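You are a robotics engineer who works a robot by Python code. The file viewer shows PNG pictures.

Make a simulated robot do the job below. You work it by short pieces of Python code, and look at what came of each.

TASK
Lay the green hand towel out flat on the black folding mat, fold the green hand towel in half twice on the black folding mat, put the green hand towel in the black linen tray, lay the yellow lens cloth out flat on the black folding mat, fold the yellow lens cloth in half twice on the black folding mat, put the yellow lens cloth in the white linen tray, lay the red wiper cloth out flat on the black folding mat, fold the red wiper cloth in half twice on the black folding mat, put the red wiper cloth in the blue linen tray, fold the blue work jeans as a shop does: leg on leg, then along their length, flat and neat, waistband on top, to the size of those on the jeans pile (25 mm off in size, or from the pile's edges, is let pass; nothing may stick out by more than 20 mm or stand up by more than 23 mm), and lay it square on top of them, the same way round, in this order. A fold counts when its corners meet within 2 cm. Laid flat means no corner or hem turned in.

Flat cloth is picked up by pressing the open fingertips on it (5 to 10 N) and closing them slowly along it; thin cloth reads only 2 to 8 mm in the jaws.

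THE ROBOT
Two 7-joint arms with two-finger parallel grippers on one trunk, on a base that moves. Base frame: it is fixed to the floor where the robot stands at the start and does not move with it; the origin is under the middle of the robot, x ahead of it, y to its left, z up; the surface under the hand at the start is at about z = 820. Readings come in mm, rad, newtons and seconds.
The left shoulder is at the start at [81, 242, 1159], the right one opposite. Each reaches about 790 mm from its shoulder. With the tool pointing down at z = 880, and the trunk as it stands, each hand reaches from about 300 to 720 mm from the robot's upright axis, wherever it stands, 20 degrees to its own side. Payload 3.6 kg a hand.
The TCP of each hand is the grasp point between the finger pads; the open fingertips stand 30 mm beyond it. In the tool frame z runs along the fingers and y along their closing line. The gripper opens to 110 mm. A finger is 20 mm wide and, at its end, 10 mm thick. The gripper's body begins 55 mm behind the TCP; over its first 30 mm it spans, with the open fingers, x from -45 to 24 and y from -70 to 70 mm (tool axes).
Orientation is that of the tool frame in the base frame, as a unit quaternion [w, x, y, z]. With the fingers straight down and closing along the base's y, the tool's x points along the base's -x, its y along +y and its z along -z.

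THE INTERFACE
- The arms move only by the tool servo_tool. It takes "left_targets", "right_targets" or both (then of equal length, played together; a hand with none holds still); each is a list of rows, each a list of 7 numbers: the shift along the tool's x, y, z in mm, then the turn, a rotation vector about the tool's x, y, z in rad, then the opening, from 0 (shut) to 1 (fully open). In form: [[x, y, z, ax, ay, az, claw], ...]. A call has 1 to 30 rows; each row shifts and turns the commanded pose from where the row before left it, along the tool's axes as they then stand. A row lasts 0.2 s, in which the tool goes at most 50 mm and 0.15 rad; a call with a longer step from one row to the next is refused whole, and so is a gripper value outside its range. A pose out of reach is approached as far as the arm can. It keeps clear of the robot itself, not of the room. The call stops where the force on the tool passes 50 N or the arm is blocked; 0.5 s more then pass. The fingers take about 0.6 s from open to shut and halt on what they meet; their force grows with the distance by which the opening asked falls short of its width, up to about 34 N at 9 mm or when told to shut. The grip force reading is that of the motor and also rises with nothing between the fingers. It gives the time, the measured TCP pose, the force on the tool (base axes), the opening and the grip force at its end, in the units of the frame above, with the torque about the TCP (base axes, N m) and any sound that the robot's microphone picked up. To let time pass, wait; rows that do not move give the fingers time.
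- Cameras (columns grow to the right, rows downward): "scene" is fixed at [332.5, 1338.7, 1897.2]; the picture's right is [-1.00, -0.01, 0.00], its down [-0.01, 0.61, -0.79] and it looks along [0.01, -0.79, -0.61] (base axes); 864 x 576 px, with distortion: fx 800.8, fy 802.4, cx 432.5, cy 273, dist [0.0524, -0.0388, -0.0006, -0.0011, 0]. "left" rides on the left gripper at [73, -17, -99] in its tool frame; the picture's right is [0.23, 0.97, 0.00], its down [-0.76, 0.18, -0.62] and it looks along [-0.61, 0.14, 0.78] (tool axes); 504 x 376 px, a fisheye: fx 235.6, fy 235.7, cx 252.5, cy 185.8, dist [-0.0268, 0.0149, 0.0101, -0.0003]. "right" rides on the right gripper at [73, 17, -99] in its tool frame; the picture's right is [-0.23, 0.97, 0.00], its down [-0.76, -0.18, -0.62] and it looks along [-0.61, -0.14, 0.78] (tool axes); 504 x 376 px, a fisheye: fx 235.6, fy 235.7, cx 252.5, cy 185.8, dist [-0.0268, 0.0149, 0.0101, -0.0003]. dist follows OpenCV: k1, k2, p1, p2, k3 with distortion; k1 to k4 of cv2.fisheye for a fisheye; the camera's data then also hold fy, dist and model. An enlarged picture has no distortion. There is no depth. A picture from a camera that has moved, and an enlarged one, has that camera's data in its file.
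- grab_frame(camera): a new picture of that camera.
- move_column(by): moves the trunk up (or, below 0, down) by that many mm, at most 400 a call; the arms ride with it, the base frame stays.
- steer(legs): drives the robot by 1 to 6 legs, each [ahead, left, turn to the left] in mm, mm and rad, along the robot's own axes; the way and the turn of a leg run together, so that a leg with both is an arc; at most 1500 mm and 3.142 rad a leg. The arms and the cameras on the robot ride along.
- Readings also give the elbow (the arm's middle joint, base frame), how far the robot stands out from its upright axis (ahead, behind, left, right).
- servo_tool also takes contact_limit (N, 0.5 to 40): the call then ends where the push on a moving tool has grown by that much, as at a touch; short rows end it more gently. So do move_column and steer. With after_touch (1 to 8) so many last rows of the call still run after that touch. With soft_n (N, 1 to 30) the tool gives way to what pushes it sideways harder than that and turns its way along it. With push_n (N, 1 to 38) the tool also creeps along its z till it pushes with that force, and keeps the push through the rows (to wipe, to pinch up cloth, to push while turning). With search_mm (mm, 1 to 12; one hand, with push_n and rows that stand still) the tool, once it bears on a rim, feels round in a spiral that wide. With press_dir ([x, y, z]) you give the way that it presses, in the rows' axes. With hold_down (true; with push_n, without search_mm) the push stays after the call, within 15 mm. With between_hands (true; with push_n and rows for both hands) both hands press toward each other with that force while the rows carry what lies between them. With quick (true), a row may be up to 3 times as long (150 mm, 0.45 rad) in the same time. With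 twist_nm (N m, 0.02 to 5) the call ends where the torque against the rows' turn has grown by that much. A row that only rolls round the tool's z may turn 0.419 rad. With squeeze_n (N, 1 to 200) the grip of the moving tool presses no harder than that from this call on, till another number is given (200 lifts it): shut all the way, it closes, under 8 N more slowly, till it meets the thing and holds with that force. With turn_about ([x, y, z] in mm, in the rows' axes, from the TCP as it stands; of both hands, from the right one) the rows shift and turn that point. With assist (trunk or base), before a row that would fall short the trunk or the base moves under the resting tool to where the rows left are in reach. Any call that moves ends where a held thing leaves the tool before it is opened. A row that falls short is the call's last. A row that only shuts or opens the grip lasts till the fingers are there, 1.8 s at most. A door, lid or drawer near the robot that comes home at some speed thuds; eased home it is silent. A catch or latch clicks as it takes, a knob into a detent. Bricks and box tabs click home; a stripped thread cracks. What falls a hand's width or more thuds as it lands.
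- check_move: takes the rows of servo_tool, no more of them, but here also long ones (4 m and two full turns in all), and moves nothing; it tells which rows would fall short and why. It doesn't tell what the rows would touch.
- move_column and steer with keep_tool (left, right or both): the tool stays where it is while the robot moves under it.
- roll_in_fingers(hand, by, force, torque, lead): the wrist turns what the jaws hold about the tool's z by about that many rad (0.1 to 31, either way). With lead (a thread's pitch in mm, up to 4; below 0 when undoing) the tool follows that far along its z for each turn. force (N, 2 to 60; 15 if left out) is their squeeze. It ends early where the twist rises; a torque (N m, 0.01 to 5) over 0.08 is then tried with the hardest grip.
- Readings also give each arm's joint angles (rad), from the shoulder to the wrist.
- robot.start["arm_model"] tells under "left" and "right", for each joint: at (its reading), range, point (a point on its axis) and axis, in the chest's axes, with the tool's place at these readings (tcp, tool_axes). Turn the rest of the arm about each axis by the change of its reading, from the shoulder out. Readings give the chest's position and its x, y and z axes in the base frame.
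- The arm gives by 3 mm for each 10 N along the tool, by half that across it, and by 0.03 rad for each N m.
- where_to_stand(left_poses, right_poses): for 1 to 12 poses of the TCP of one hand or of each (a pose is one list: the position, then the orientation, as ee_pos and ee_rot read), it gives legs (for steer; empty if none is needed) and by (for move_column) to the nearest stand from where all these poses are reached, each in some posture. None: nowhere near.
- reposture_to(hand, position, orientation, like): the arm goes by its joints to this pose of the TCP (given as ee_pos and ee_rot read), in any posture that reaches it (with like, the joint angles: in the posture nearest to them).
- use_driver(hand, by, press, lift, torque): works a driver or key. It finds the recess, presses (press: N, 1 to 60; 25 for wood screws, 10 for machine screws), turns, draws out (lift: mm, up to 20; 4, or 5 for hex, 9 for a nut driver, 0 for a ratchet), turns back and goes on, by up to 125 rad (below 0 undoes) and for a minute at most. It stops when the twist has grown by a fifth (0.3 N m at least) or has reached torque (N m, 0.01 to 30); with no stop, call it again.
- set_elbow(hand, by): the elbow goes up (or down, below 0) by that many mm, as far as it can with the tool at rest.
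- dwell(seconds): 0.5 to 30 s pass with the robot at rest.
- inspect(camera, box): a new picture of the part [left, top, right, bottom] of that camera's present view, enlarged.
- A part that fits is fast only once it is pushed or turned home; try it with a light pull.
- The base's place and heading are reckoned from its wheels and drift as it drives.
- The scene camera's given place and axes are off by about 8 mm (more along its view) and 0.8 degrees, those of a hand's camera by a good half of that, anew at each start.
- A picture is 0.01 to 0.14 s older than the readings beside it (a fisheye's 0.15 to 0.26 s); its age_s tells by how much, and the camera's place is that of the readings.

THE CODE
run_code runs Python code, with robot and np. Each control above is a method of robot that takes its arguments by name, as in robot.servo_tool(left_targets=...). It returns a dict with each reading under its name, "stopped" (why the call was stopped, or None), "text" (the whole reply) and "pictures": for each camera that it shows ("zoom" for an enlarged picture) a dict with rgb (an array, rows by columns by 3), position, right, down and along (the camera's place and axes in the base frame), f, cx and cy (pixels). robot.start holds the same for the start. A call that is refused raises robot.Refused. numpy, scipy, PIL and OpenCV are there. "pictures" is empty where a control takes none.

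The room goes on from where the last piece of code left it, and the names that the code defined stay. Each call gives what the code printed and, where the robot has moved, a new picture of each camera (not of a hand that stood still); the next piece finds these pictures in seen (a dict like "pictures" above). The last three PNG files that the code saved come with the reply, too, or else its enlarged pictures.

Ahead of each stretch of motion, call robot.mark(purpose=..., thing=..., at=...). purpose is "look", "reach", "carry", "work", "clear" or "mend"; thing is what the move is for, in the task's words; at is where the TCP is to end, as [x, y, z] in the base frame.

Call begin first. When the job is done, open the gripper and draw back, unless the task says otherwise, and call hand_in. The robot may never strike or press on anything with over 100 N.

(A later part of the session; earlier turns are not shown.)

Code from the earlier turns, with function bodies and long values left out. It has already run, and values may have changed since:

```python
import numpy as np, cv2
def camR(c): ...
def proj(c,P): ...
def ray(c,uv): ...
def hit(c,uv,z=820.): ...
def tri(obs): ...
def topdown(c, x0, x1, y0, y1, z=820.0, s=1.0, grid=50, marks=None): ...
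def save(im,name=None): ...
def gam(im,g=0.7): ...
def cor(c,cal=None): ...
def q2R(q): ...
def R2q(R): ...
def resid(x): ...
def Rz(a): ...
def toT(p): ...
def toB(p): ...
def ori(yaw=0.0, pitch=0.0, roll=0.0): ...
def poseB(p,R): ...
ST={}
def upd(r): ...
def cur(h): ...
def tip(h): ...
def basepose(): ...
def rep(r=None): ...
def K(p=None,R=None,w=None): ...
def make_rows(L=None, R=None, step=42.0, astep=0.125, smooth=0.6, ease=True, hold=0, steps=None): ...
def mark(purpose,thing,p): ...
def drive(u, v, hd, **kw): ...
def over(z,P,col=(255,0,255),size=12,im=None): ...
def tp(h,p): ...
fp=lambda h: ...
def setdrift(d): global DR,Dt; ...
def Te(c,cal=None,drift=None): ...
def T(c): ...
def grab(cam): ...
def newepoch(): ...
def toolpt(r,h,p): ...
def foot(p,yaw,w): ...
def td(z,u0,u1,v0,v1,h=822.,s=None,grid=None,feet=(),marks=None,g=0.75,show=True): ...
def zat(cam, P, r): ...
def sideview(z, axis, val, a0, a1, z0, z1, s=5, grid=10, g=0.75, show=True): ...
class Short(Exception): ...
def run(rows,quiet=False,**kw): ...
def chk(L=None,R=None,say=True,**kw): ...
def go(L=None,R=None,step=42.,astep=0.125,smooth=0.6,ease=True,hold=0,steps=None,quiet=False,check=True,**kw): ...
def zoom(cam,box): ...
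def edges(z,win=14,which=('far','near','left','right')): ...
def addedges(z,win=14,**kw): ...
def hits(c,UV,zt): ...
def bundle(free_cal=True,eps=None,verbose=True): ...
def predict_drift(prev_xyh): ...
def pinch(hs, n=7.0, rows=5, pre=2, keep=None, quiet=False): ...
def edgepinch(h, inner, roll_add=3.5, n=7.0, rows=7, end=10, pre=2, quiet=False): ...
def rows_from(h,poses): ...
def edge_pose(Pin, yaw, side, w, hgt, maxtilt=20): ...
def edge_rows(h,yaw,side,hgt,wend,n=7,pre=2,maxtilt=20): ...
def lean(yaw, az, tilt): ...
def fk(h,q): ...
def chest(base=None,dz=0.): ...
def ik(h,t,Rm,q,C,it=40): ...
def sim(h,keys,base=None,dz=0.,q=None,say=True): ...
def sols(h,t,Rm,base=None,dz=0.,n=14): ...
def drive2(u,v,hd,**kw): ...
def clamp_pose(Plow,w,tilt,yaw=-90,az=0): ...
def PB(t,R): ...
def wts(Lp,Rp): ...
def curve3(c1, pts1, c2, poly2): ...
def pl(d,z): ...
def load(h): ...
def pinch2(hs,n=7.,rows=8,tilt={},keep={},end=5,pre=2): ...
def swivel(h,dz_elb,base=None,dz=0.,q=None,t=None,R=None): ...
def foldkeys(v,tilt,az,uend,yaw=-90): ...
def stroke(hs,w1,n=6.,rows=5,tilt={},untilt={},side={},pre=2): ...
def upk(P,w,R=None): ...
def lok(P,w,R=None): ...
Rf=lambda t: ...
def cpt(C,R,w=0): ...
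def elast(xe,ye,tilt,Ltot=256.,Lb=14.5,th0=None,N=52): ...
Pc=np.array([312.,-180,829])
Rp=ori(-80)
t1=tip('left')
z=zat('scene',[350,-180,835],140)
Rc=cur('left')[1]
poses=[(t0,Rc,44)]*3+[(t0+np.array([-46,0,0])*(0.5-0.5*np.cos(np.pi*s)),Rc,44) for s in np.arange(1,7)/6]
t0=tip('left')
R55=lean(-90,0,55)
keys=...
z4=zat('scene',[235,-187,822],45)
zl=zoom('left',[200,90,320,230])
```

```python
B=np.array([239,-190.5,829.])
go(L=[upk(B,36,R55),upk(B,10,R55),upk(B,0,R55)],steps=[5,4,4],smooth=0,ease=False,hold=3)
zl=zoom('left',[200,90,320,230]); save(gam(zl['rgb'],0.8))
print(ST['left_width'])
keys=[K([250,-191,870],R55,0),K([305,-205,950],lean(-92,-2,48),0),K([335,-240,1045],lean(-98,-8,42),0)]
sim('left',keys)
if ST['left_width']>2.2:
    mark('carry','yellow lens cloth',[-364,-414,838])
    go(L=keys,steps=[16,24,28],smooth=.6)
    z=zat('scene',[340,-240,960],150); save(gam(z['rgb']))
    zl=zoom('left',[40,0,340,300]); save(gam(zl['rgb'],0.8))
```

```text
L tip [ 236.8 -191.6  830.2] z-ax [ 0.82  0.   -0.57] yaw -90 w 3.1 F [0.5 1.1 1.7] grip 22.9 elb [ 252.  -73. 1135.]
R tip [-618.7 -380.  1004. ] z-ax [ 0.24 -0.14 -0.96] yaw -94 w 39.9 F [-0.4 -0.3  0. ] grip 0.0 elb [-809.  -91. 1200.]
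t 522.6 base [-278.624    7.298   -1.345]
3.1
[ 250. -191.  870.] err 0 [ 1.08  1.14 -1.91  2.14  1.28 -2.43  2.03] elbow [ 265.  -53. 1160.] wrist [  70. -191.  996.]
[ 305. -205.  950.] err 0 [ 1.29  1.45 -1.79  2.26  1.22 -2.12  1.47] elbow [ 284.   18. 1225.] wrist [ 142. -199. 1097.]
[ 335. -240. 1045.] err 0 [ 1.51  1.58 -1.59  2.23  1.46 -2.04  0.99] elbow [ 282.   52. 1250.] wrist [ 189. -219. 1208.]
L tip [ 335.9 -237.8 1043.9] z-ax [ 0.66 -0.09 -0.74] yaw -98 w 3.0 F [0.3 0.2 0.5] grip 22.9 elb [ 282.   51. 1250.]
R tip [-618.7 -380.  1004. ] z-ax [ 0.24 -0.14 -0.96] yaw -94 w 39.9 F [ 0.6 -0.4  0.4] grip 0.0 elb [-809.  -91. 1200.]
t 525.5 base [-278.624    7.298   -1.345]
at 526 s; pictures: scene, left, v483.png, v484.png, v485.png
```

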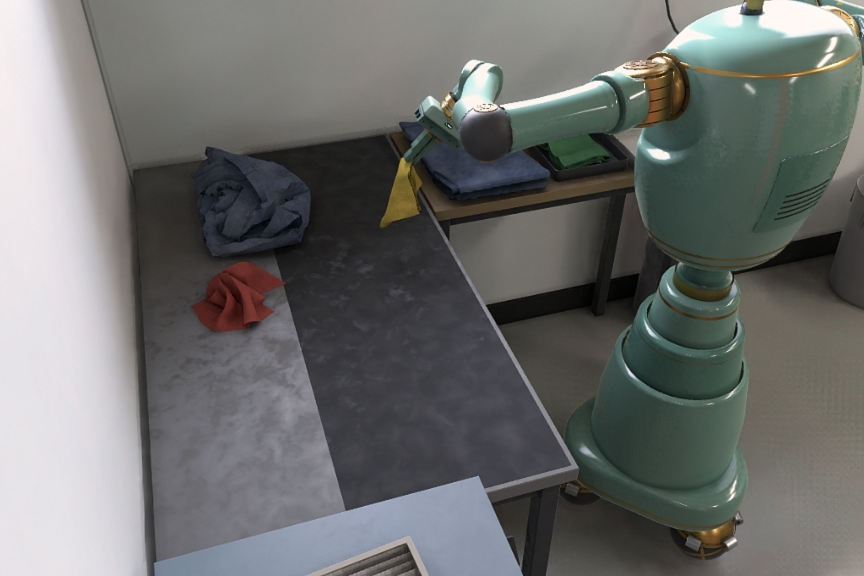

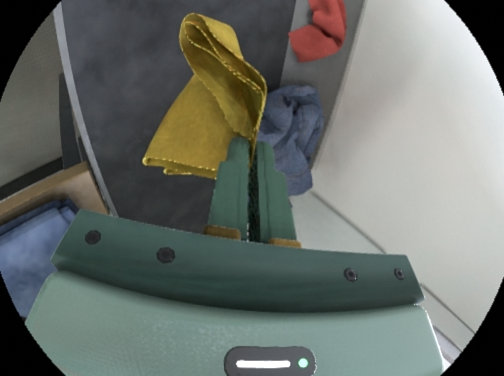

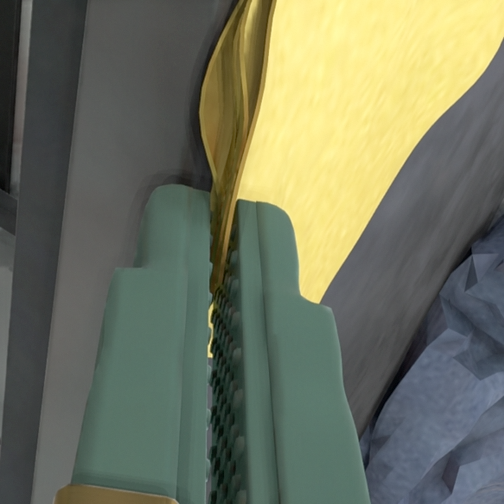

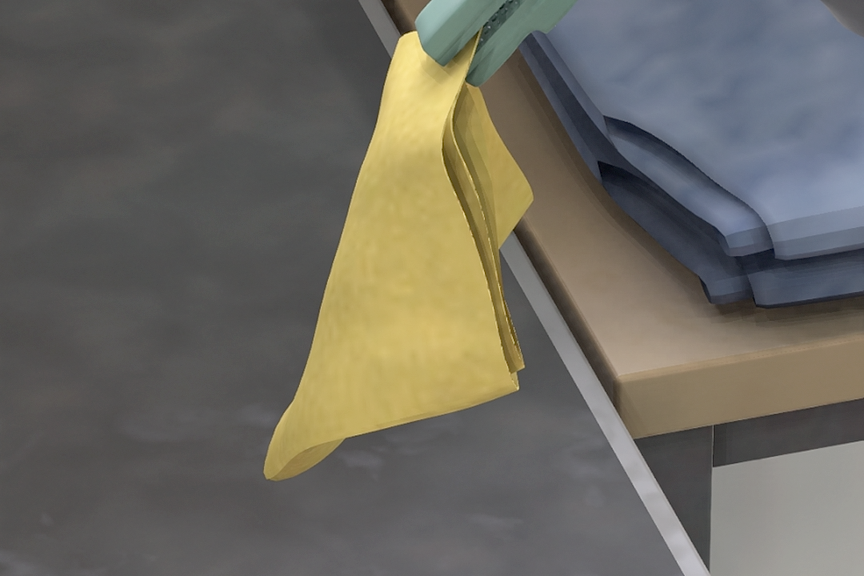

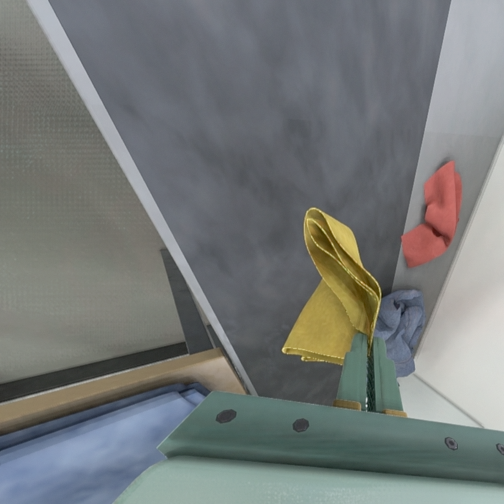

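```python
t0=tip('left')
for n,a,b in [('foldL',(519,380),(315,209)),('crease',(533,195),(283,350))]:
    P,rr=tri([(T(z),a),(T(zl),b)]); print(n,(P-t0).round(0),np.round(rr,1))
v=ray(T(z),(268,474)); p=T(z)['position']
for s_ in np.arange(1500,2100,2.):
    P=p+v*s_
    if abs(np.linalg.norm(P-t0)-165)<1.2: print('far',(P-t0).round(0))
```

```text
foldL [  2.  76. -77.] [1.2 1.2]
crease [-43. -50. -91.] [0.1 0.1]
far [ 95. 118. -66.]
far [ 95. 116. -68.]
far [ 94. 115. -69.]
far [  67.    2. -150.]
far [  67.    0. -151.]
far [  66.   -2. -152.]
at 526 s; pictures: none, as the robot has not moved
```

```python
Ra=lean(-225,-135,42)
keys=[K([290,-370,1085],lean(-120,-30,42),0),K([120,-510,1092],lean(-150,-60,42),0),K([-170,-560,1080],lean(-190,-100,42),0),K([-400,-515,1040],lean(-220,-130,42),0),K([-446,-494,1010],Ra,0)]
sim('left',keys+[K([-450,-497,976],Ra),K([-368,-418,838],Ra)])
mark('carry','yellow lens cloth',[-368,-418,838])
go(L=keys,steps=[40,42,42,36,22],astep=.1,smooth=1.0)
zr=zoom('right',[250,0,470,220]); save(gam(zr['rgb']))
zl=grab('left'); save(gam(zl['rgb']))
```

```text
[ 290. -370. 1085.] err 0 [ 1.51  1.31 -1.42  2.07  1.44 -1.94  0.62] elbow [ 283.  -33. 1242.] wrist [ 162. -296. 1249.]
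[ 120. -510. 1092.] err 0 [ 1.53  0.86 -1.39  1.9   1.36 -1.79  0.32] elbow [ 234. -163. 1229.] wrist [  46. -382. 1256.]
[-170. -560. 1080.] err 0 [ 1.5   0.31 -1.4   1.71  1.27 -1.55 -0.09] elbow [ 105. -273. 1209.] wrist [-144. -415. 1244.]
[-400. -515. 1040.] err 0 [ 1.42 -0.15 -1.46  1.4   1.21 -1.26 -0.53] elbow [ -36. -298. 1183.] wrist [-305. -402. 1203.]
[-446. -494. 1010.] err 0 [ 1.36 -0.26 -1.51  1.3   1.16 -1.18 -0.6 ] elbow [ -70. -291. 1167.] wrist [-342. -390. 1173.]
[-450. -497.  976.] err 0 [ 1.3  -0.28 -1.55  1.23  1.09 -1.1  -0.65] elbow [ -78. -284. 1151.] wrist [-346. -393. 1139.]
[-368. -418.  838.] err 0 [ 1.03  0.03 -1.72  1.54  0.66 -0.99 -0.46] elbow [   9. -240. 1065.] wrist [-264. -314. 1002.]
L tip [-446.7 -494.8 1011.4] z-ax [-0.47 -0.47 -0.74] yaw 135 w 3.0 F [ 0.4  0.7 -1.2] grip 22.7 elb [ -65. -299. 1176.]
R tip [-618.9 -380.1 1004. ] z-ax [ 0.24 -0.14 -0.96] yaw -94 w 39.9 F [ 0.1 -0.3  0.7] grip 0.0 elb [-804.  -96. 1202.]
t 531.8 base [-278.624    7.298   -1.345]
at 533 s; pictures: scene, left, v486.png, v487.png
```

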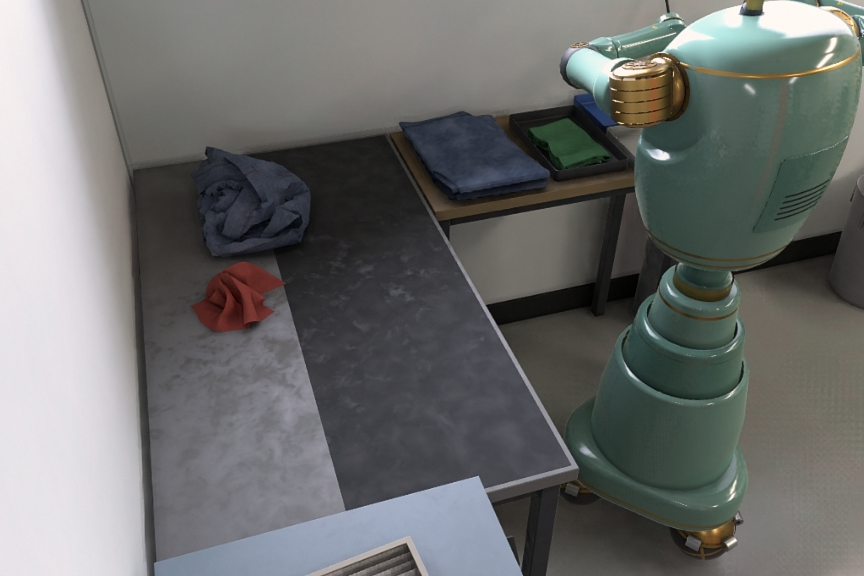

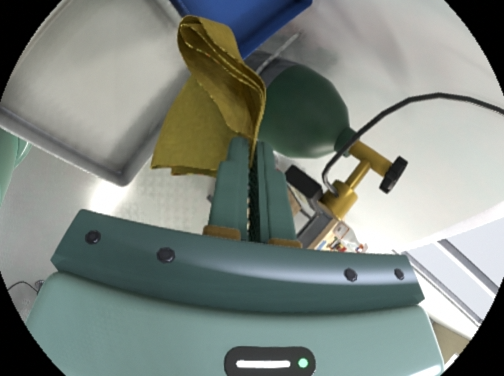

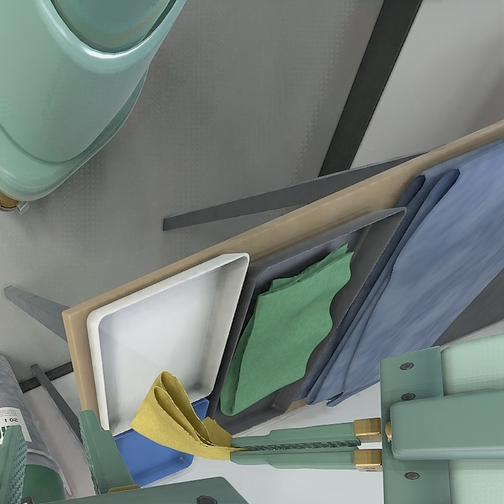

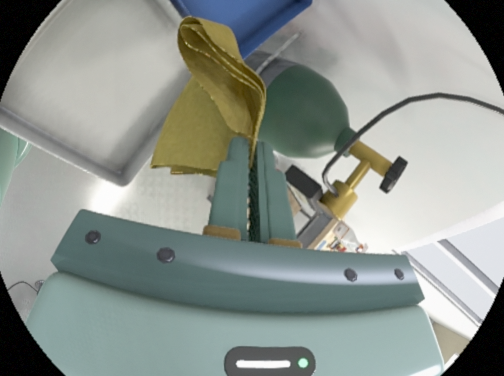

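```python
t0=tip('left')
v=ray(T(zr),(131,425)); p=T(zr)['position']
for s_ in np.arange(100,600,3.):
    P=p+v*s_
    if abs(np.linalg.norm(P-t0)-168)<4: print('far',P.round(0),(P-t0).round(0),np.linalg.norm(P-t0).round(0))
td(zl,-560,-280,-620,-330,h=855,grid=20)
zr2=zoom('right',[270,10,430,200]); save(gam(zr2['rgb'])); td(zr2,-560,-280,-620,-330,h=855,grid=20)
```

```text
far [-573. -381. 1028.] [-126.  114.   16.] 171.0
far [-572. -383. 1026.] [-125.  112.   15.] 168.0
far [-570. -385. 1024.] [-124.  110.   13.] 166.0
far [-471. -550.  858.] [ -24.  -56. -154.] 165.0
far [-470. -552.  856.] [ -23.  -57. -156.] 168.0
far [-468. -554.  854.] [ -22.  -59. -158.] 170.0
at 533 s; pictures: v488.png, v489.png, v490.png
```

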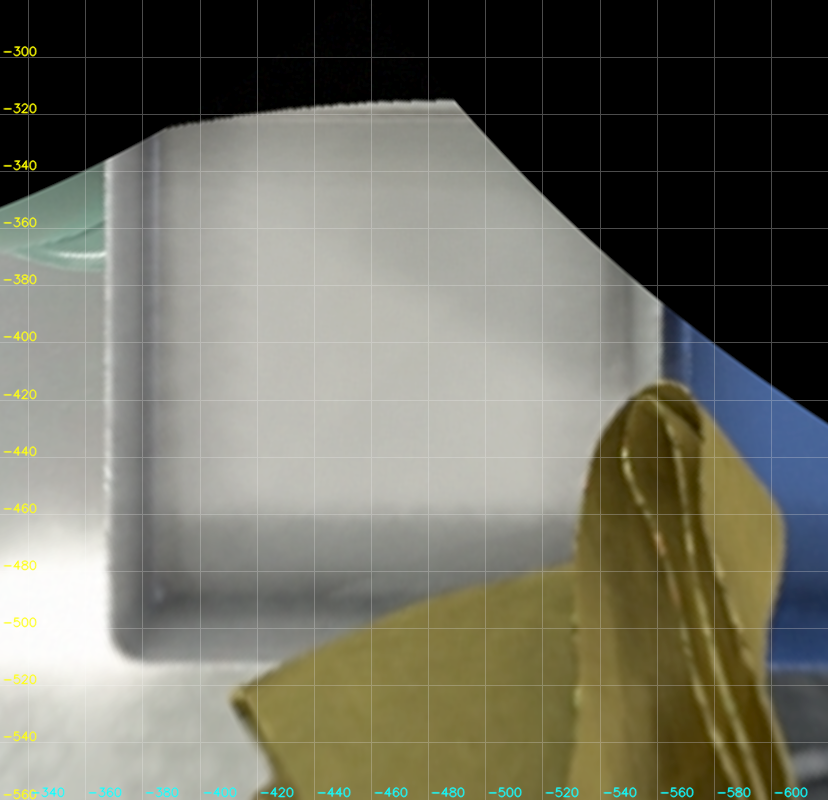

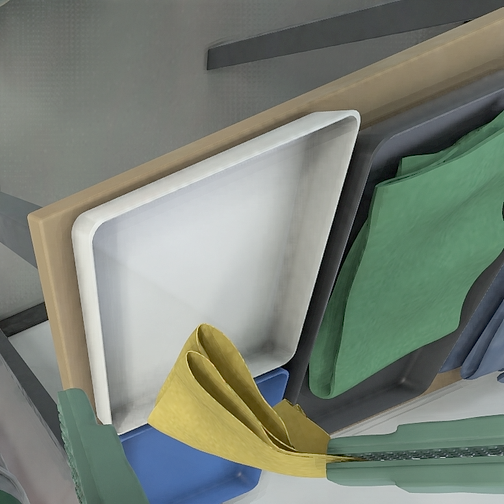

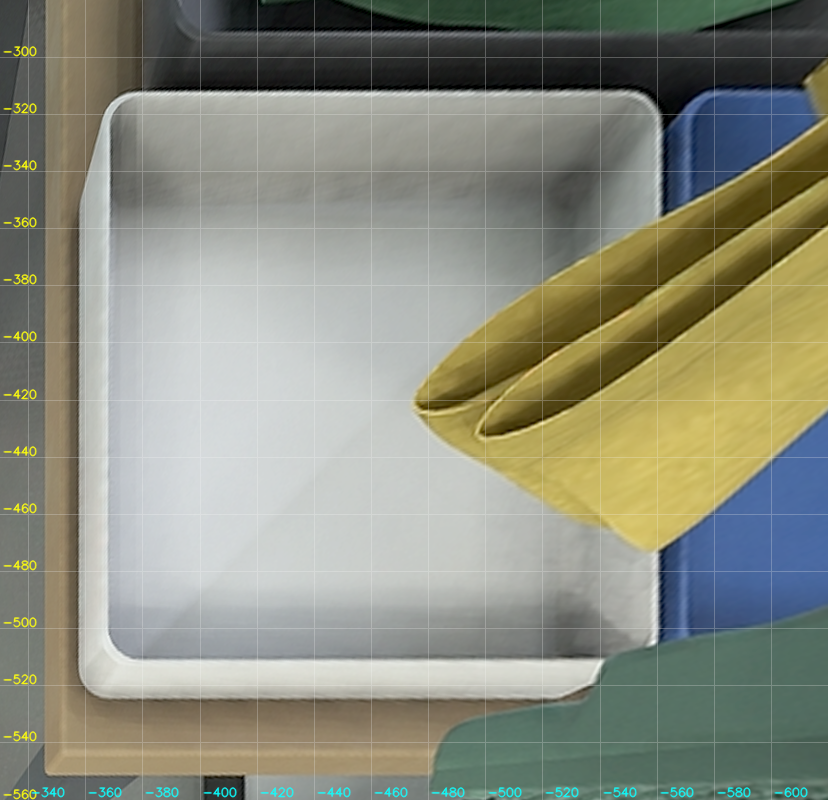

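```python
Ra=lean(-227,-137,42)
go(L=[K([-466,-486,992],Ra,0),K([-466,-485,976],Ra,0),K([-442,-470,950],Ra,0),K([-417,-453,918],Ra,0)],steps=[14,12,14,14],smooth=.4)
zr2=zoom('right',[280,10,430,180]); save(gam(zr2['rgb']))
zl=grab('left'); save(gam(zl['rgb']))
```

```text
L tip [-416.6 -453.9  916.5] z-ax [-0.49 -0.45 -0.74] yaw 133 w 3.0 F [ 0.2 -0.5  0.1] grip 22.8 elb [ -33. -276. 1116.]
R tip [-619.  -379.5 1004.3] z-ax [ 0.24 -0.14 -0.96] yaw -94 w 39.9 F [0.8 0.4 0.5] grip 0.1 elb [-809.  -92. 1201.]
t 535.4 base [-278.624    7.298   -1.345]
at 536 s; pictures: scene, left, v491.png, v492.png
```

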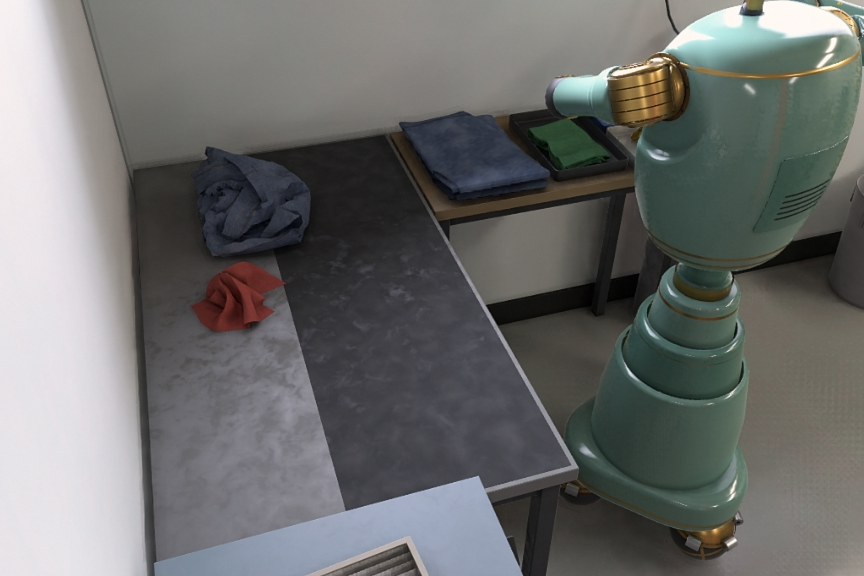

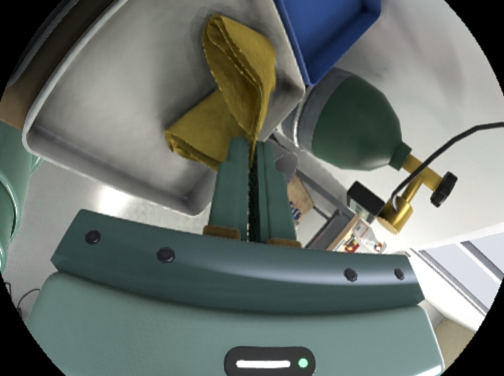

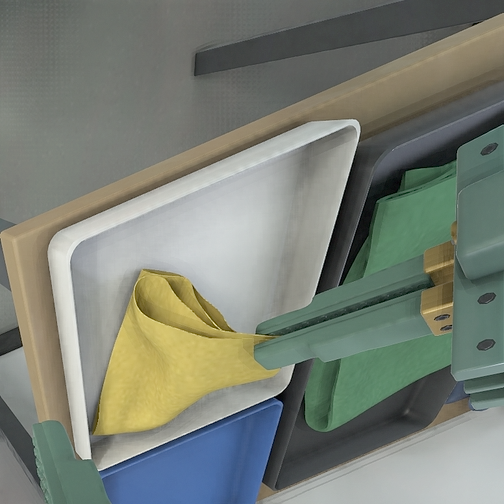

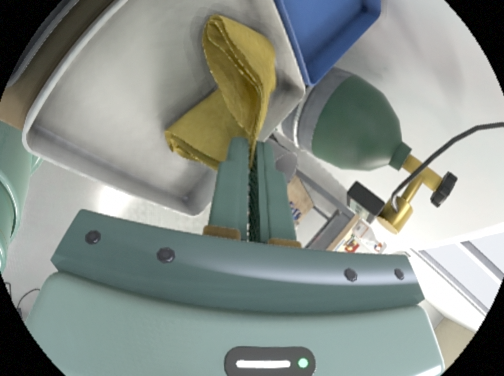

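```python
print('far',hit(T(zr2),(94,434),830).round(0),'crease',tri([(T(zr2),(141,270)),(T(zl),(166,131))]), hit(T(zr2),(141,270),828).round(0), hit(T(zr2),(135,305),835).round(0))
zl2=zoom('left',[130,0,320,200]); save(gam(zl2['rgb']))
zr3=zoom('right',[300,80,390,170]); save(gam(zr3['rgb']))
print(hit(T(zl),(212,17),835).round(0))
```

```text
far [-494. -538.  830.] crease (array([-435.5589, -420.6832,  812.6335]), [2.48123129552426, 2.4812312955232207]) [-445. -412.  828.] [-454. -432.  835.]
[-374. -516.  835.]
at 539 s; pictures: v493.png, v494.png
```

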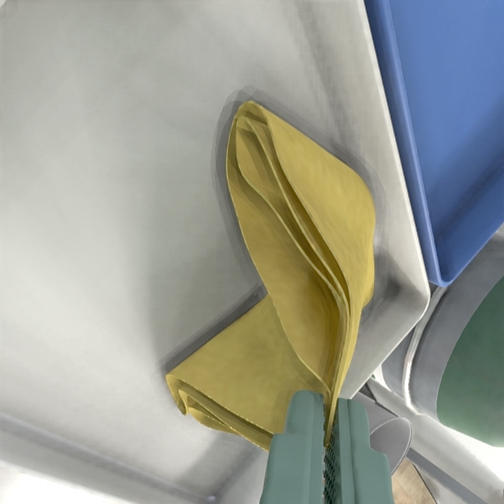

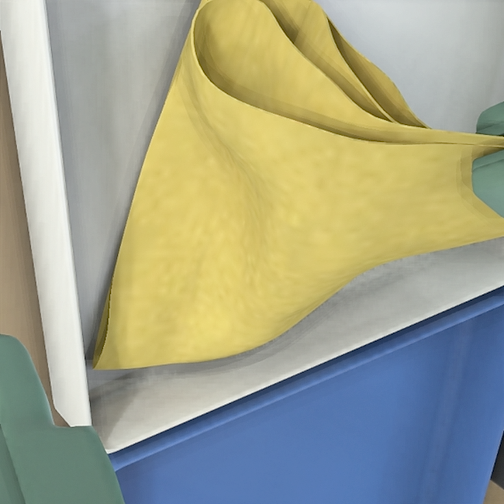

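```python
for tl in (50,58):
    Rb=lean(-225,-135,tl)
    for dz in (0,-60):
        print(tl,dz)
        sim('left',[K([-470,-495,1015],Ra),K([-520,-570,1010],Rb),K([-520,-570,930],Rb),K([-480,-530,885],Rb),K([-420,-472,872],Rb),K([-366,-419,840],lean(-225,-135,42))],dz=dz)
print(robot.check_move(**make_rows(L=[K([-470,-495,1015],Ra),K([-520,-570,1010],lean(-225,-135,56)),K([-520,-570,930],lean(-225,-135,56)),K([-480,-530,885],lean(-225,-135,56))])[0])['text'])
```

```text
50 0
[-470. -495. 1015.] err 0 [ 1.4  -0.33 -1.53  1.2   1.21 -1.13 -0.66] elbow [ -92. -291. 1179.] wrist [-362. -395. 1178.]
[-520. -570. 1010.] err 160 [ 1.24 -0.37 -1.41  0.91  1.01 -1.1  -0.82] elbow [-102. -295. 1215.] wrist [-331. -467. 1172.]
[-520. -570.  930.] err 327 [ 1.24 -0.37 -1.41  0.92  1.01 -0.72 -0.75] elbow [-102. -295. 1215.] wrist [-295. -507. 1172.]
[-480. -530.  885.] err 65 [ 1.15 -0.37 -1.72  0.84  0.84 -0.6  -0.75] elbow [-115. -238. 1078.] wrist [-340. -410. 1018.]
[-420. -472.  872.] err 0 [ 1.09 -0.13 -1.71  1.31  0.59 -0.8  -0.48] elbow [ -37. -256. 1083.] wrist [-301. -353. 1013.]
[-366. -419.  840.] err 0 [ 1.07  0.03 -1.76  1.55  0.67 -0.98 -0.42] elbow [  11. -247. 1073.] wrist [-262. -315. 1003.]
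50 -60
[-470. -495. 1015.] err 0 [ 1.53 -0.33 -1.44  1.31  1.3  -1.29 -0.57] elbow [ -86. -314. 1145.] wrist [-362. -395. 1178.]
[-520. -570. 1010.] err 131 [ 1.51 -0.37 -1.42  0.98  1.2  -1.15 -0.72] elbow [ -98. -314. 1216.] wrist [-342. -468. 1191.]
[-520. -570.  930.] err 213 [ 1.51 -0.37 -1.42  1.03  1.2  -1.13 -0.62] elbow [ -98. -314. 1216.] wrist [-332. -482. 1194.]
[-480. -530.  885.] err 74 [ 1.15 -0.37 -1.46  1.04  0.78 -0.9  -0.78] elbow [-106. -274. 1046.] wrist [-361. -411. 1026.]
[-420. -472.  872.] err 0 [ 1.05 -0.1  -1.49  1.52  0.68 -1.09 -0.58] elbow [ -26. -261. 1006.] wrist [-301. -353. 1013.]
[-366. -419.  840.] err 0 [ 1.    0.06 -1.52  1.75  0.78 -1.29 -0.5 ] elbow [  19. -245.  991.] wrist [-262. -315. 1003.]
58 0
[-470. -495. 1015.] err 0 [ 1.4  -0.33 -1.53  1.2   1.21 -1.13 -0.66] elbow [ -92. -291. 1179.] wrist [-362. -395. 1178.]
[-520. -570. 1010.] err 84 [ 1.11 -0.37 -1.45  0.85  0.75 -0.97 -0.98] elbow [-104. -288. 1177.] wrist [-353. -421. 1115.]
[-520. -570.  930.] err 153 [ 0.97 -0.37 -1.38  0.86  0.67 -0.72 -1.  ] elbow [-107. -276. 1143.] wrist [-309. -468. 1065.]
[-480. -530.  885.] err 114 [ 1.   -0.37 -1.57  0.84  0.47 -0.49 -0.75] elbow [-115. -240. 1081.] wrist [-345. -397. 1002.]
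[-420. -472.  872.] err 0 [ 0.87 -0.07 -1.52  1.33  0.33 -0.71 -0.62] elbow [ -30. -217. 1034.] wrist [-288. -340.  989.]
[-366. -419.  840.] err 0 [ 0.92  0.05 -1.59  1.55  0.67 -1.05 -0.6 ] elbow [   9. -220. 1040.] wrist [-262. -315. 1004.]
58 -60
[-470. -495. 1015.] err 0 [ 1.53 -0.33 -1.44  1.31  1.3  -1.29 -0.57] elbow [ -86. -314. 1145.] wrist [-362. -395. 1178.]
[-520. -570. 1010.] err 65 [ 1.4  -0.37 -1.47  0.99  0.84 -0.97 -0.74] elbow [ -97. -315. 1185.] wrist [-352. -444. 1137.]
[-520. -570.  930.] err 75 [ 1.12 -0.37 -1.45  0.89  0.67 -0.98 -0.88] elbow [-100. -302. 1108.] wrist [-352. -430. 1044.]
[-480. -530.  885.] err 11 [ 1.2  -0.31 -1.63  1.11  0.56 -0.71 -0.52] elbow [ -87. -282. 1050.] wrist [-348. -398. 1002.]
[-420. -472.  872.] err 0 [ 1.1  -0.05 -1.62  1.55  0.44 -0.91 -0.38] elbow [  -9. -267. 1014.] wrist [-288. -340.  989.]
[-366. -419.  840.] err 0 [ 1.16  0.05 -1.68  1.75  0.79 -1.2  -0.36] elbow [  23. -271. 1026.] wrist [-262. -315. 1004.]
left hand would fall short: row 5, 6, 7 (row 5: joint 2 at its end (1 is at the shoulder); short by 19.0 mm and 0.052 rad; another posture of the arm reaches the last pose; with assist the robot looks for a place from which the rows are in reach)
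at 539 s; pictures: scene
```

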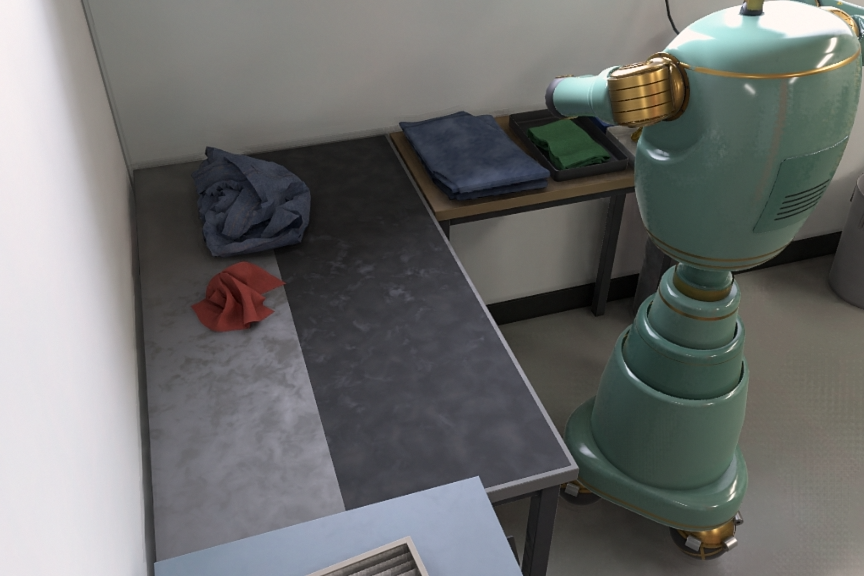

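```python
mark('mend','yellow lens cloth',[-518,-568,1035])
keys=[K([-440,-480,965],Ra,0),K([-420,-520,1025],lean(-220,-130,44),0),K([-335,-605,1038],lean(-207,-117,46),0)]
sim('left',keys)
go(L=keys,steps=[20,26,30],smooth=.7,quiet=True)
b=basepose()
r=drive2(b[0],b[1],np.degrees(b[2])-18)
zr=grab('right'); save(gam(zr['rgb']))
zl=grab('left'); save(gam(zl['rgb']))
td(zr,-600,-260,-780,-330,h=855,grid=20)
```

```text
[-440. -480.  965.] err 0 [ 1.31 -0.22 -1.6   1.34  1.08 -1.08 -0.61] elbow [ -59. -287. 1148.] wrist [-332. -380. 1128.]
[-420. -520. 1025.] err 0 [ 1.41 -0.21 -1.51  1.33  1.14 -1.17 -0.52] elbow [ -52. -297. 1179.] wrist [-322. -403. 1183.]
[-335. -605. 1038.] err 0 [ 1.44 -0.12 -1.47  1.19  1.11 -1.13 -0.51] elbow [ -25. -300. 1188.] wrist [-263. -464. 1191.]
L tip [-525.8 -555.  1040.1] z-ax [-0.51 -0.51 -0.69] yaw 134 w 3.0 F [ 0.3 -0.5 -0.9] grip 22.9 elb [-137. -366. 1187.]
R tip [-724.3 -249.6 1005.4] z-ax [ 0.18 -0.21 -0.96] yaw -113 w 39.9 F [ 0.3 -0.5  0.3] grip 0.1 elb [-811.   79. 1200.]
t 543.2 base [-273.317    4.824   -1.666]
predicted base [-273.303    4.855   -1.654]
at 544 s; pictures: scene, right, left, v495.png, v496.png, v497.png
```

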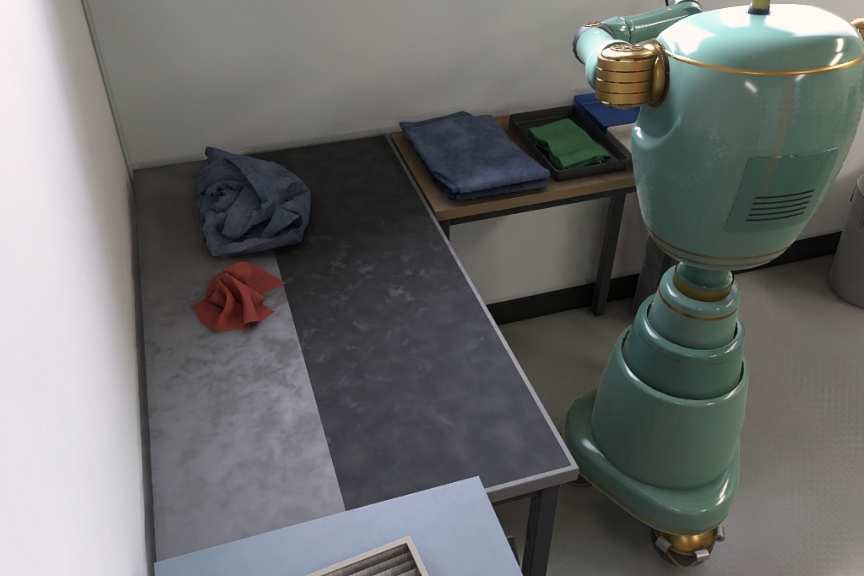

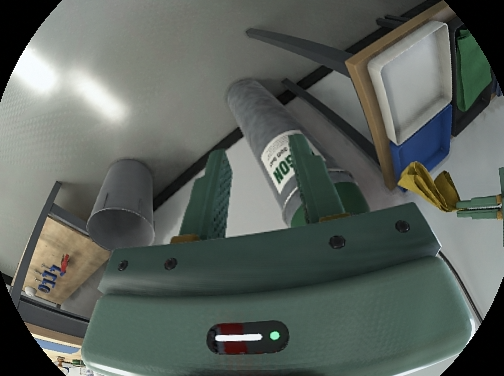

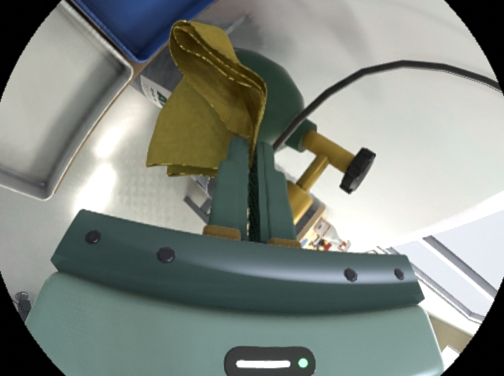

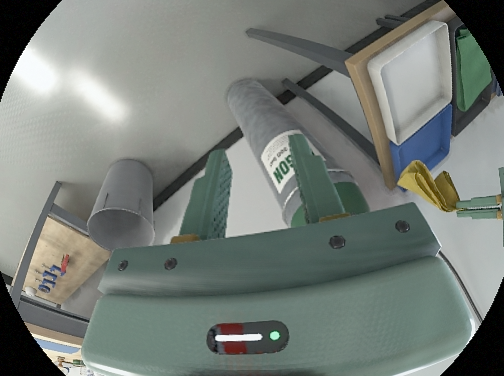

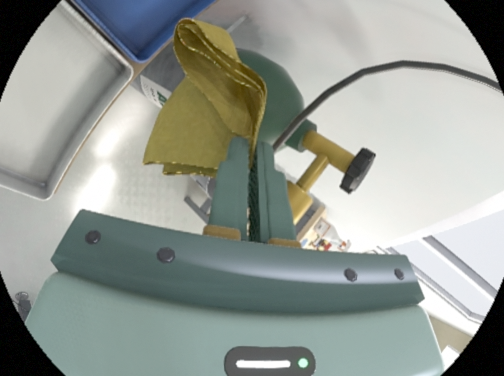

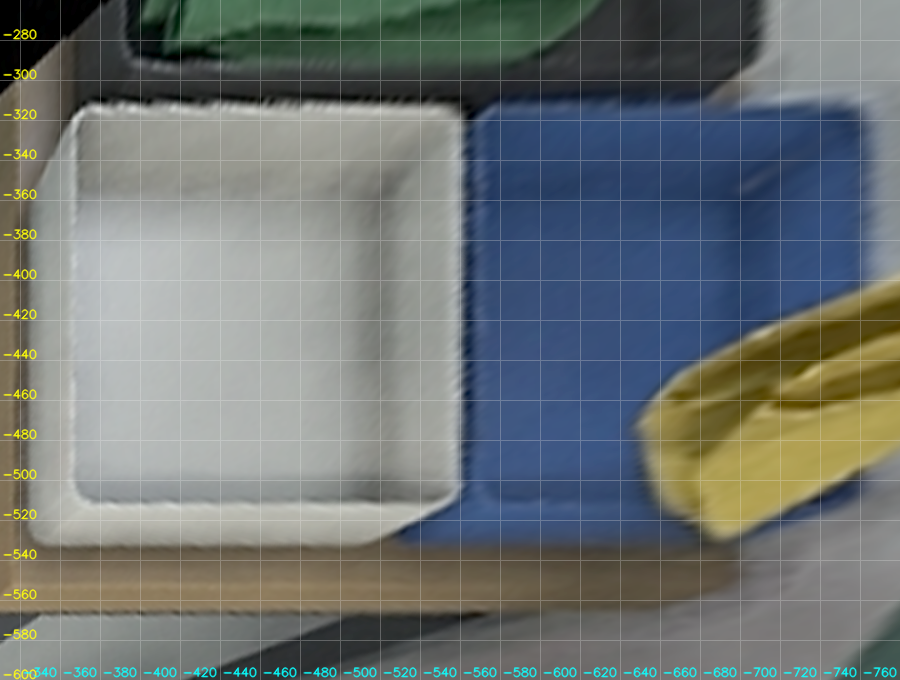

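```python
Rb=lean(-225,-135,50); Rc45=lean(-225,-135,45)
keys=[K([-528,-563,1000],Rb,0),K([-522,-560,940],Rb,0),K([-495,-540,900],Rb,0),K([-450,-500,880],lean(-225,-135,47),0)]
sim('left',keys+[K([-410,-462,868],Rc45),K([-366,-419,840],Ra)])
mark('carry','yellow lens cloth',[-366,-419,840])
go(L=keys,steps=[20,18,16,16],smooth=.6)
zr=zoom('right',[345,0,480,190]); save(gam(zr['rgb']))
zl=grab('left'); save(gam(zl['rgb']))
```

```text
[-528. -563. 1000.] err 0 [ 1.36 -0.14 -1.51  1.13  0.93 -0.97 -0.51] elbow [-134. -354. 1162.] wrist [-409. -444. 1141.]
[-522. -560.  940.] err 0 [ 1.26 -0.14 -1.56  1.06  0.8  -0.85 -0.51] elbow [-135. -342. 1132.] wrist [-403. -441. 1081.]
[-495. -540.  900.] err 0 [ 1.17 -0.05 -1.59  1.18  0.66 -0.85 -0.41] elbow [-106. -338. 1104.] wrist [-376. -421. 1041.]
[-450. -500.  880.] err 0 [ 1.11  0.11 -1.6   1.45  0.63 -1.   -0.31] elbow [ -57. -335. 1087.] wrist [-336. -386. 1030.]
[-410. -462.  868.] err 0 [ 1.06  0.23 -1.62  1.66  0.61 -1.11 -0.23] elbow [ -16. -327. 1074.] wrist [-300. -352. 1024.]
[-366. -419.  840.] err 0 [ 1.    0.36 -1.67  1.82  0.56 -1.14 -0.22] elbow [  25. -312. 1063.] wrist [-258. -319. 1004.]
L tip [-449.3 -498.9  879.4] z-ax [-0.51 -0.52 -0.68] yaw 135 w 3.0 F [ 0.   0.4 -0.1] grip 22.6 elb [ -55. -333. 1087.]
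R tip [-721.2 -255.  1005.3] z-ax [ 0.18 -0.2  -0.96] yaw -112 w 39.9 F [0.4 0.1 0. ] grip 0.0 elb [-810.   73. 1199.]
t 547.9 base [-273.303    4.855   -1.654]
at 548 s; pictures: scene, left, v498.png, v499.png
```

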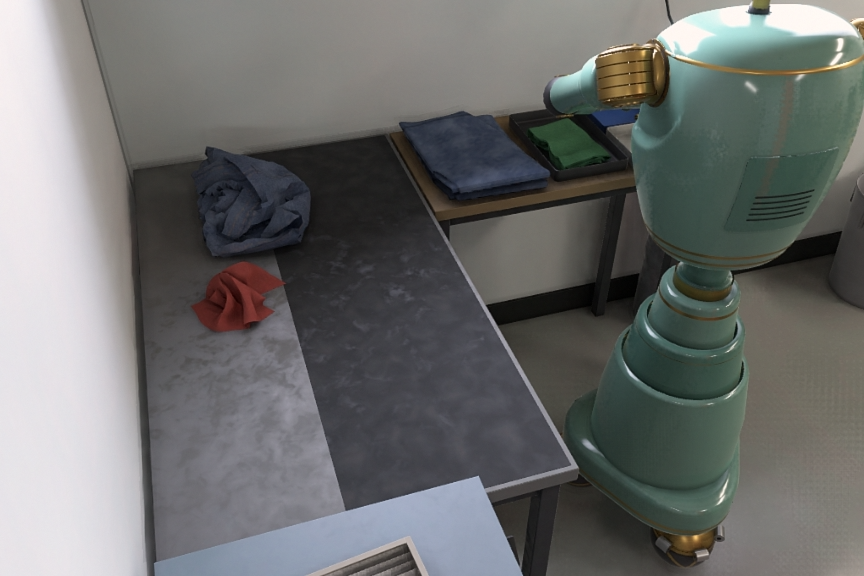

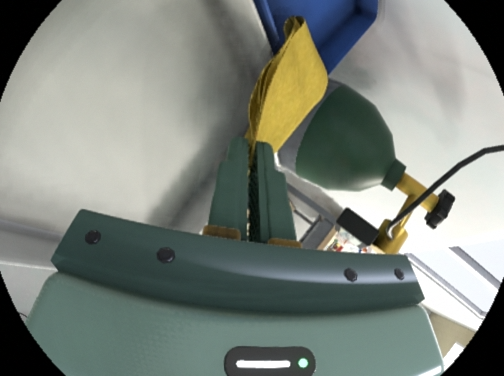

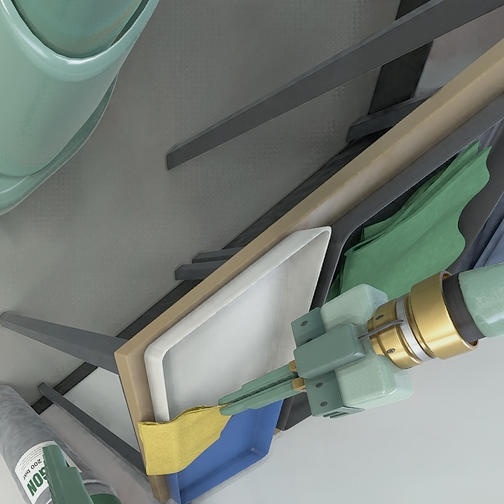

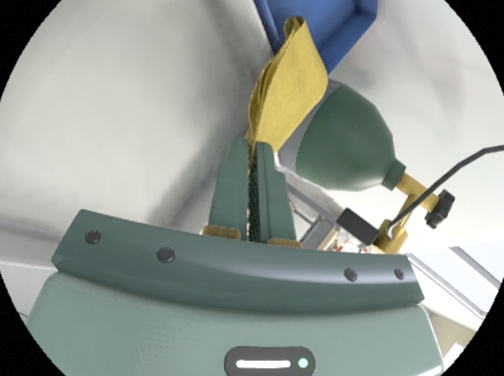

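```python
zr=zoom('right',[370,100,450,190]); save(gam(zr['rgb']))
zl=zoom('left',[210,0,350,170]); save(gam(zl['rgb']))
```

```text
at 548 s; pictures: v500.png, v501.png
```

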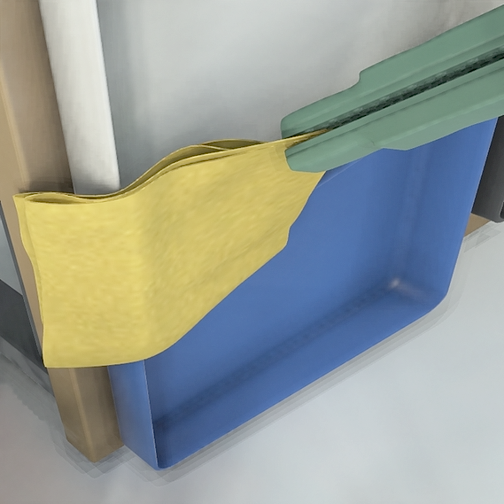

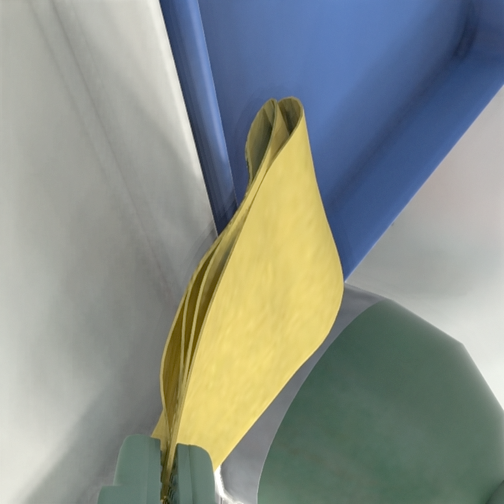

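```python
Rf_=lean(-225,-135,43)
go(L=[K([-408,-460,870],Rc45,0),K([-376,-427,858],lean(-225,-135,44),0),K([-366,-417,846],Rf_,0)],steps=[14,12,9],smooth=.5)
zr=zoom('right',[355,10,470,160]); save(gam(zr['rgb']))
zl=grab('left'); save(gam(zl['rgb']))
td(zl,-560,-280,-620,-330,h=830,grid=20)
```

```text
L tip [-365.2 -416.3  847.6] z-ax [-0.48 -0.48 -0.73] yaw 135 w 3.0 F [ 0.2 -0.1  0.1] grip 22.6 elb [  26. -309. 1059.]
R tip [-721.1 -254.9 1005.4] z-ax [ 0.18 -0.2  -0.96] yaw -112 w 39.9 F [-0.1 -1.2  0.2] grip 0.1 elb [-810.   73. 1199.]
t 551.0 base [-273.303    4.855   -1.654]
at 551 s; pictures: scene, left, v502.png, v503.png, v504.png
```

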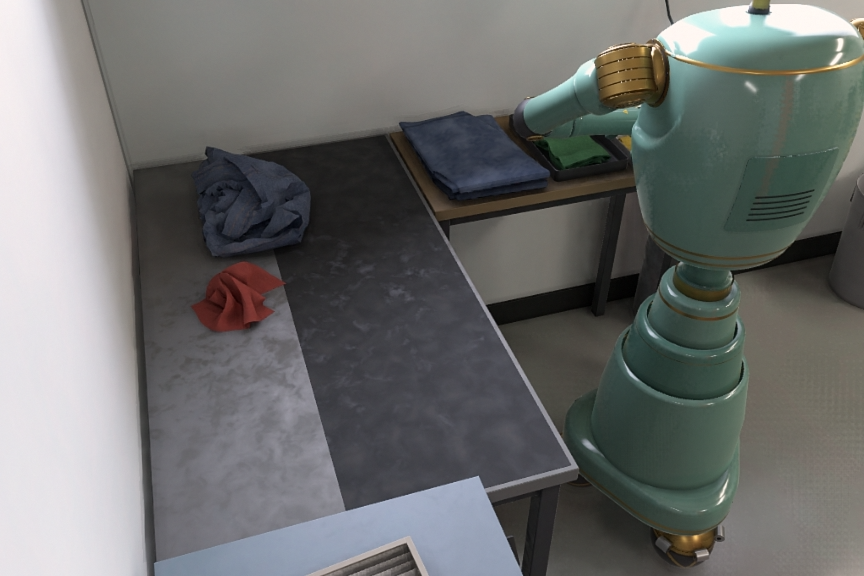

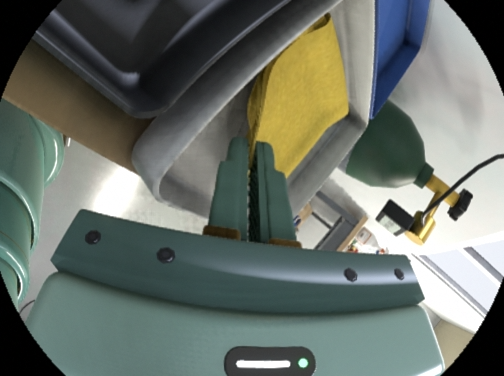

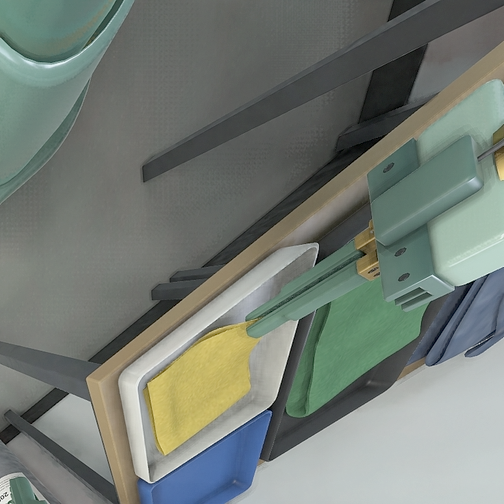

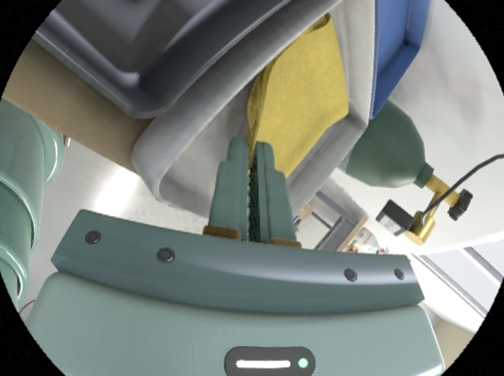

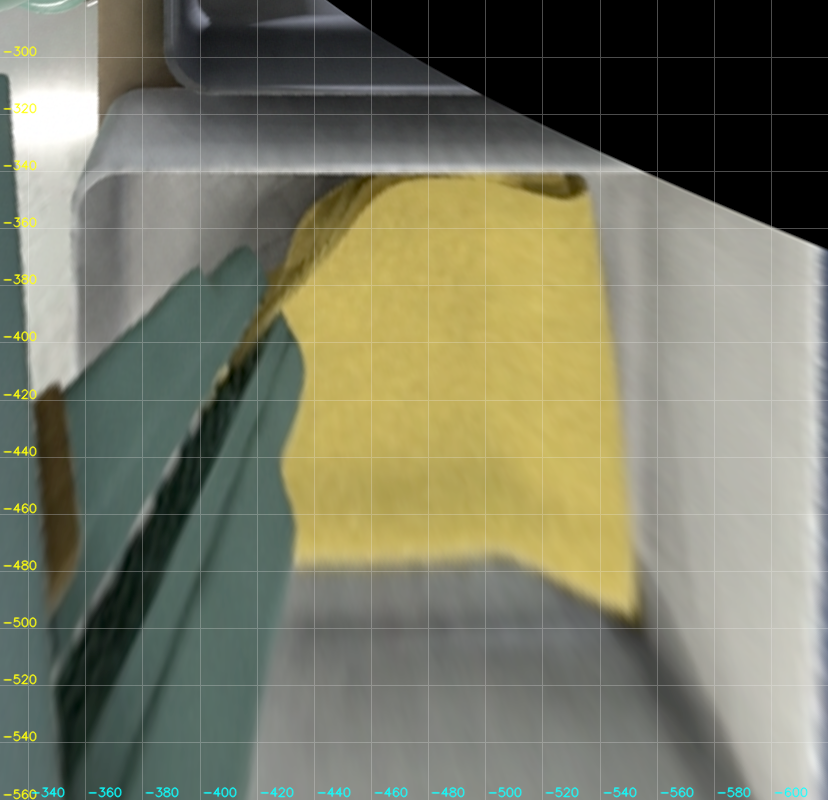

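```python
Rs=lean(-225,-135,32)
mark('clear','yellow lens cloth',[-345,-400,930])
go(L=[K([-362,-413,836],Rs,0)],step=8,astep=.1,ease=False,smooth=0,quiet=True)
t1=tip('left'); print(t1, ST['left_contact_force'])
go(L=[K(t1+[0,0,3],Rs,16),K(t1+[5,5,24],Rs,24),K([-350,-405,925],lean(-215,-135,18),40)],steps=[3,12,26],smooth=0,ease=False)
zl=grab('left'); 
zl=zoom('left',[110,0,390,260]); save(gam(zl['rgb']))
td(zl,-530,-290,-590,-350,h=830,grid=20)
zr=zoom('right',[370,40,460,150]); save(gam(zr['rgb']))
```

```text
[-364.7026 -413.5495  836.6738] [-1.3, -2.1, 4.4]
L tip [-347.8 -405.8  922.7] z-ax [-0.22 -0.21 -0.95] yaw 146 w 40.1 F [ 1.1  0.2 -0.4] grip 0.0 elb [ -10. -358. 1136.]
R tip [-721.3 -254.9 1005.2] z-ax [ 0.18 -0.2  -0.96] yaw -112 w 39.9 F [0.3 0.4 0.1] grip 0.1 elb [-810.   73. 1199.]
t 553.4 base [-273.303    4.855   -1.654]
at 553 s; pictures: scene, left, v505.png, v506.png, v507.png
```

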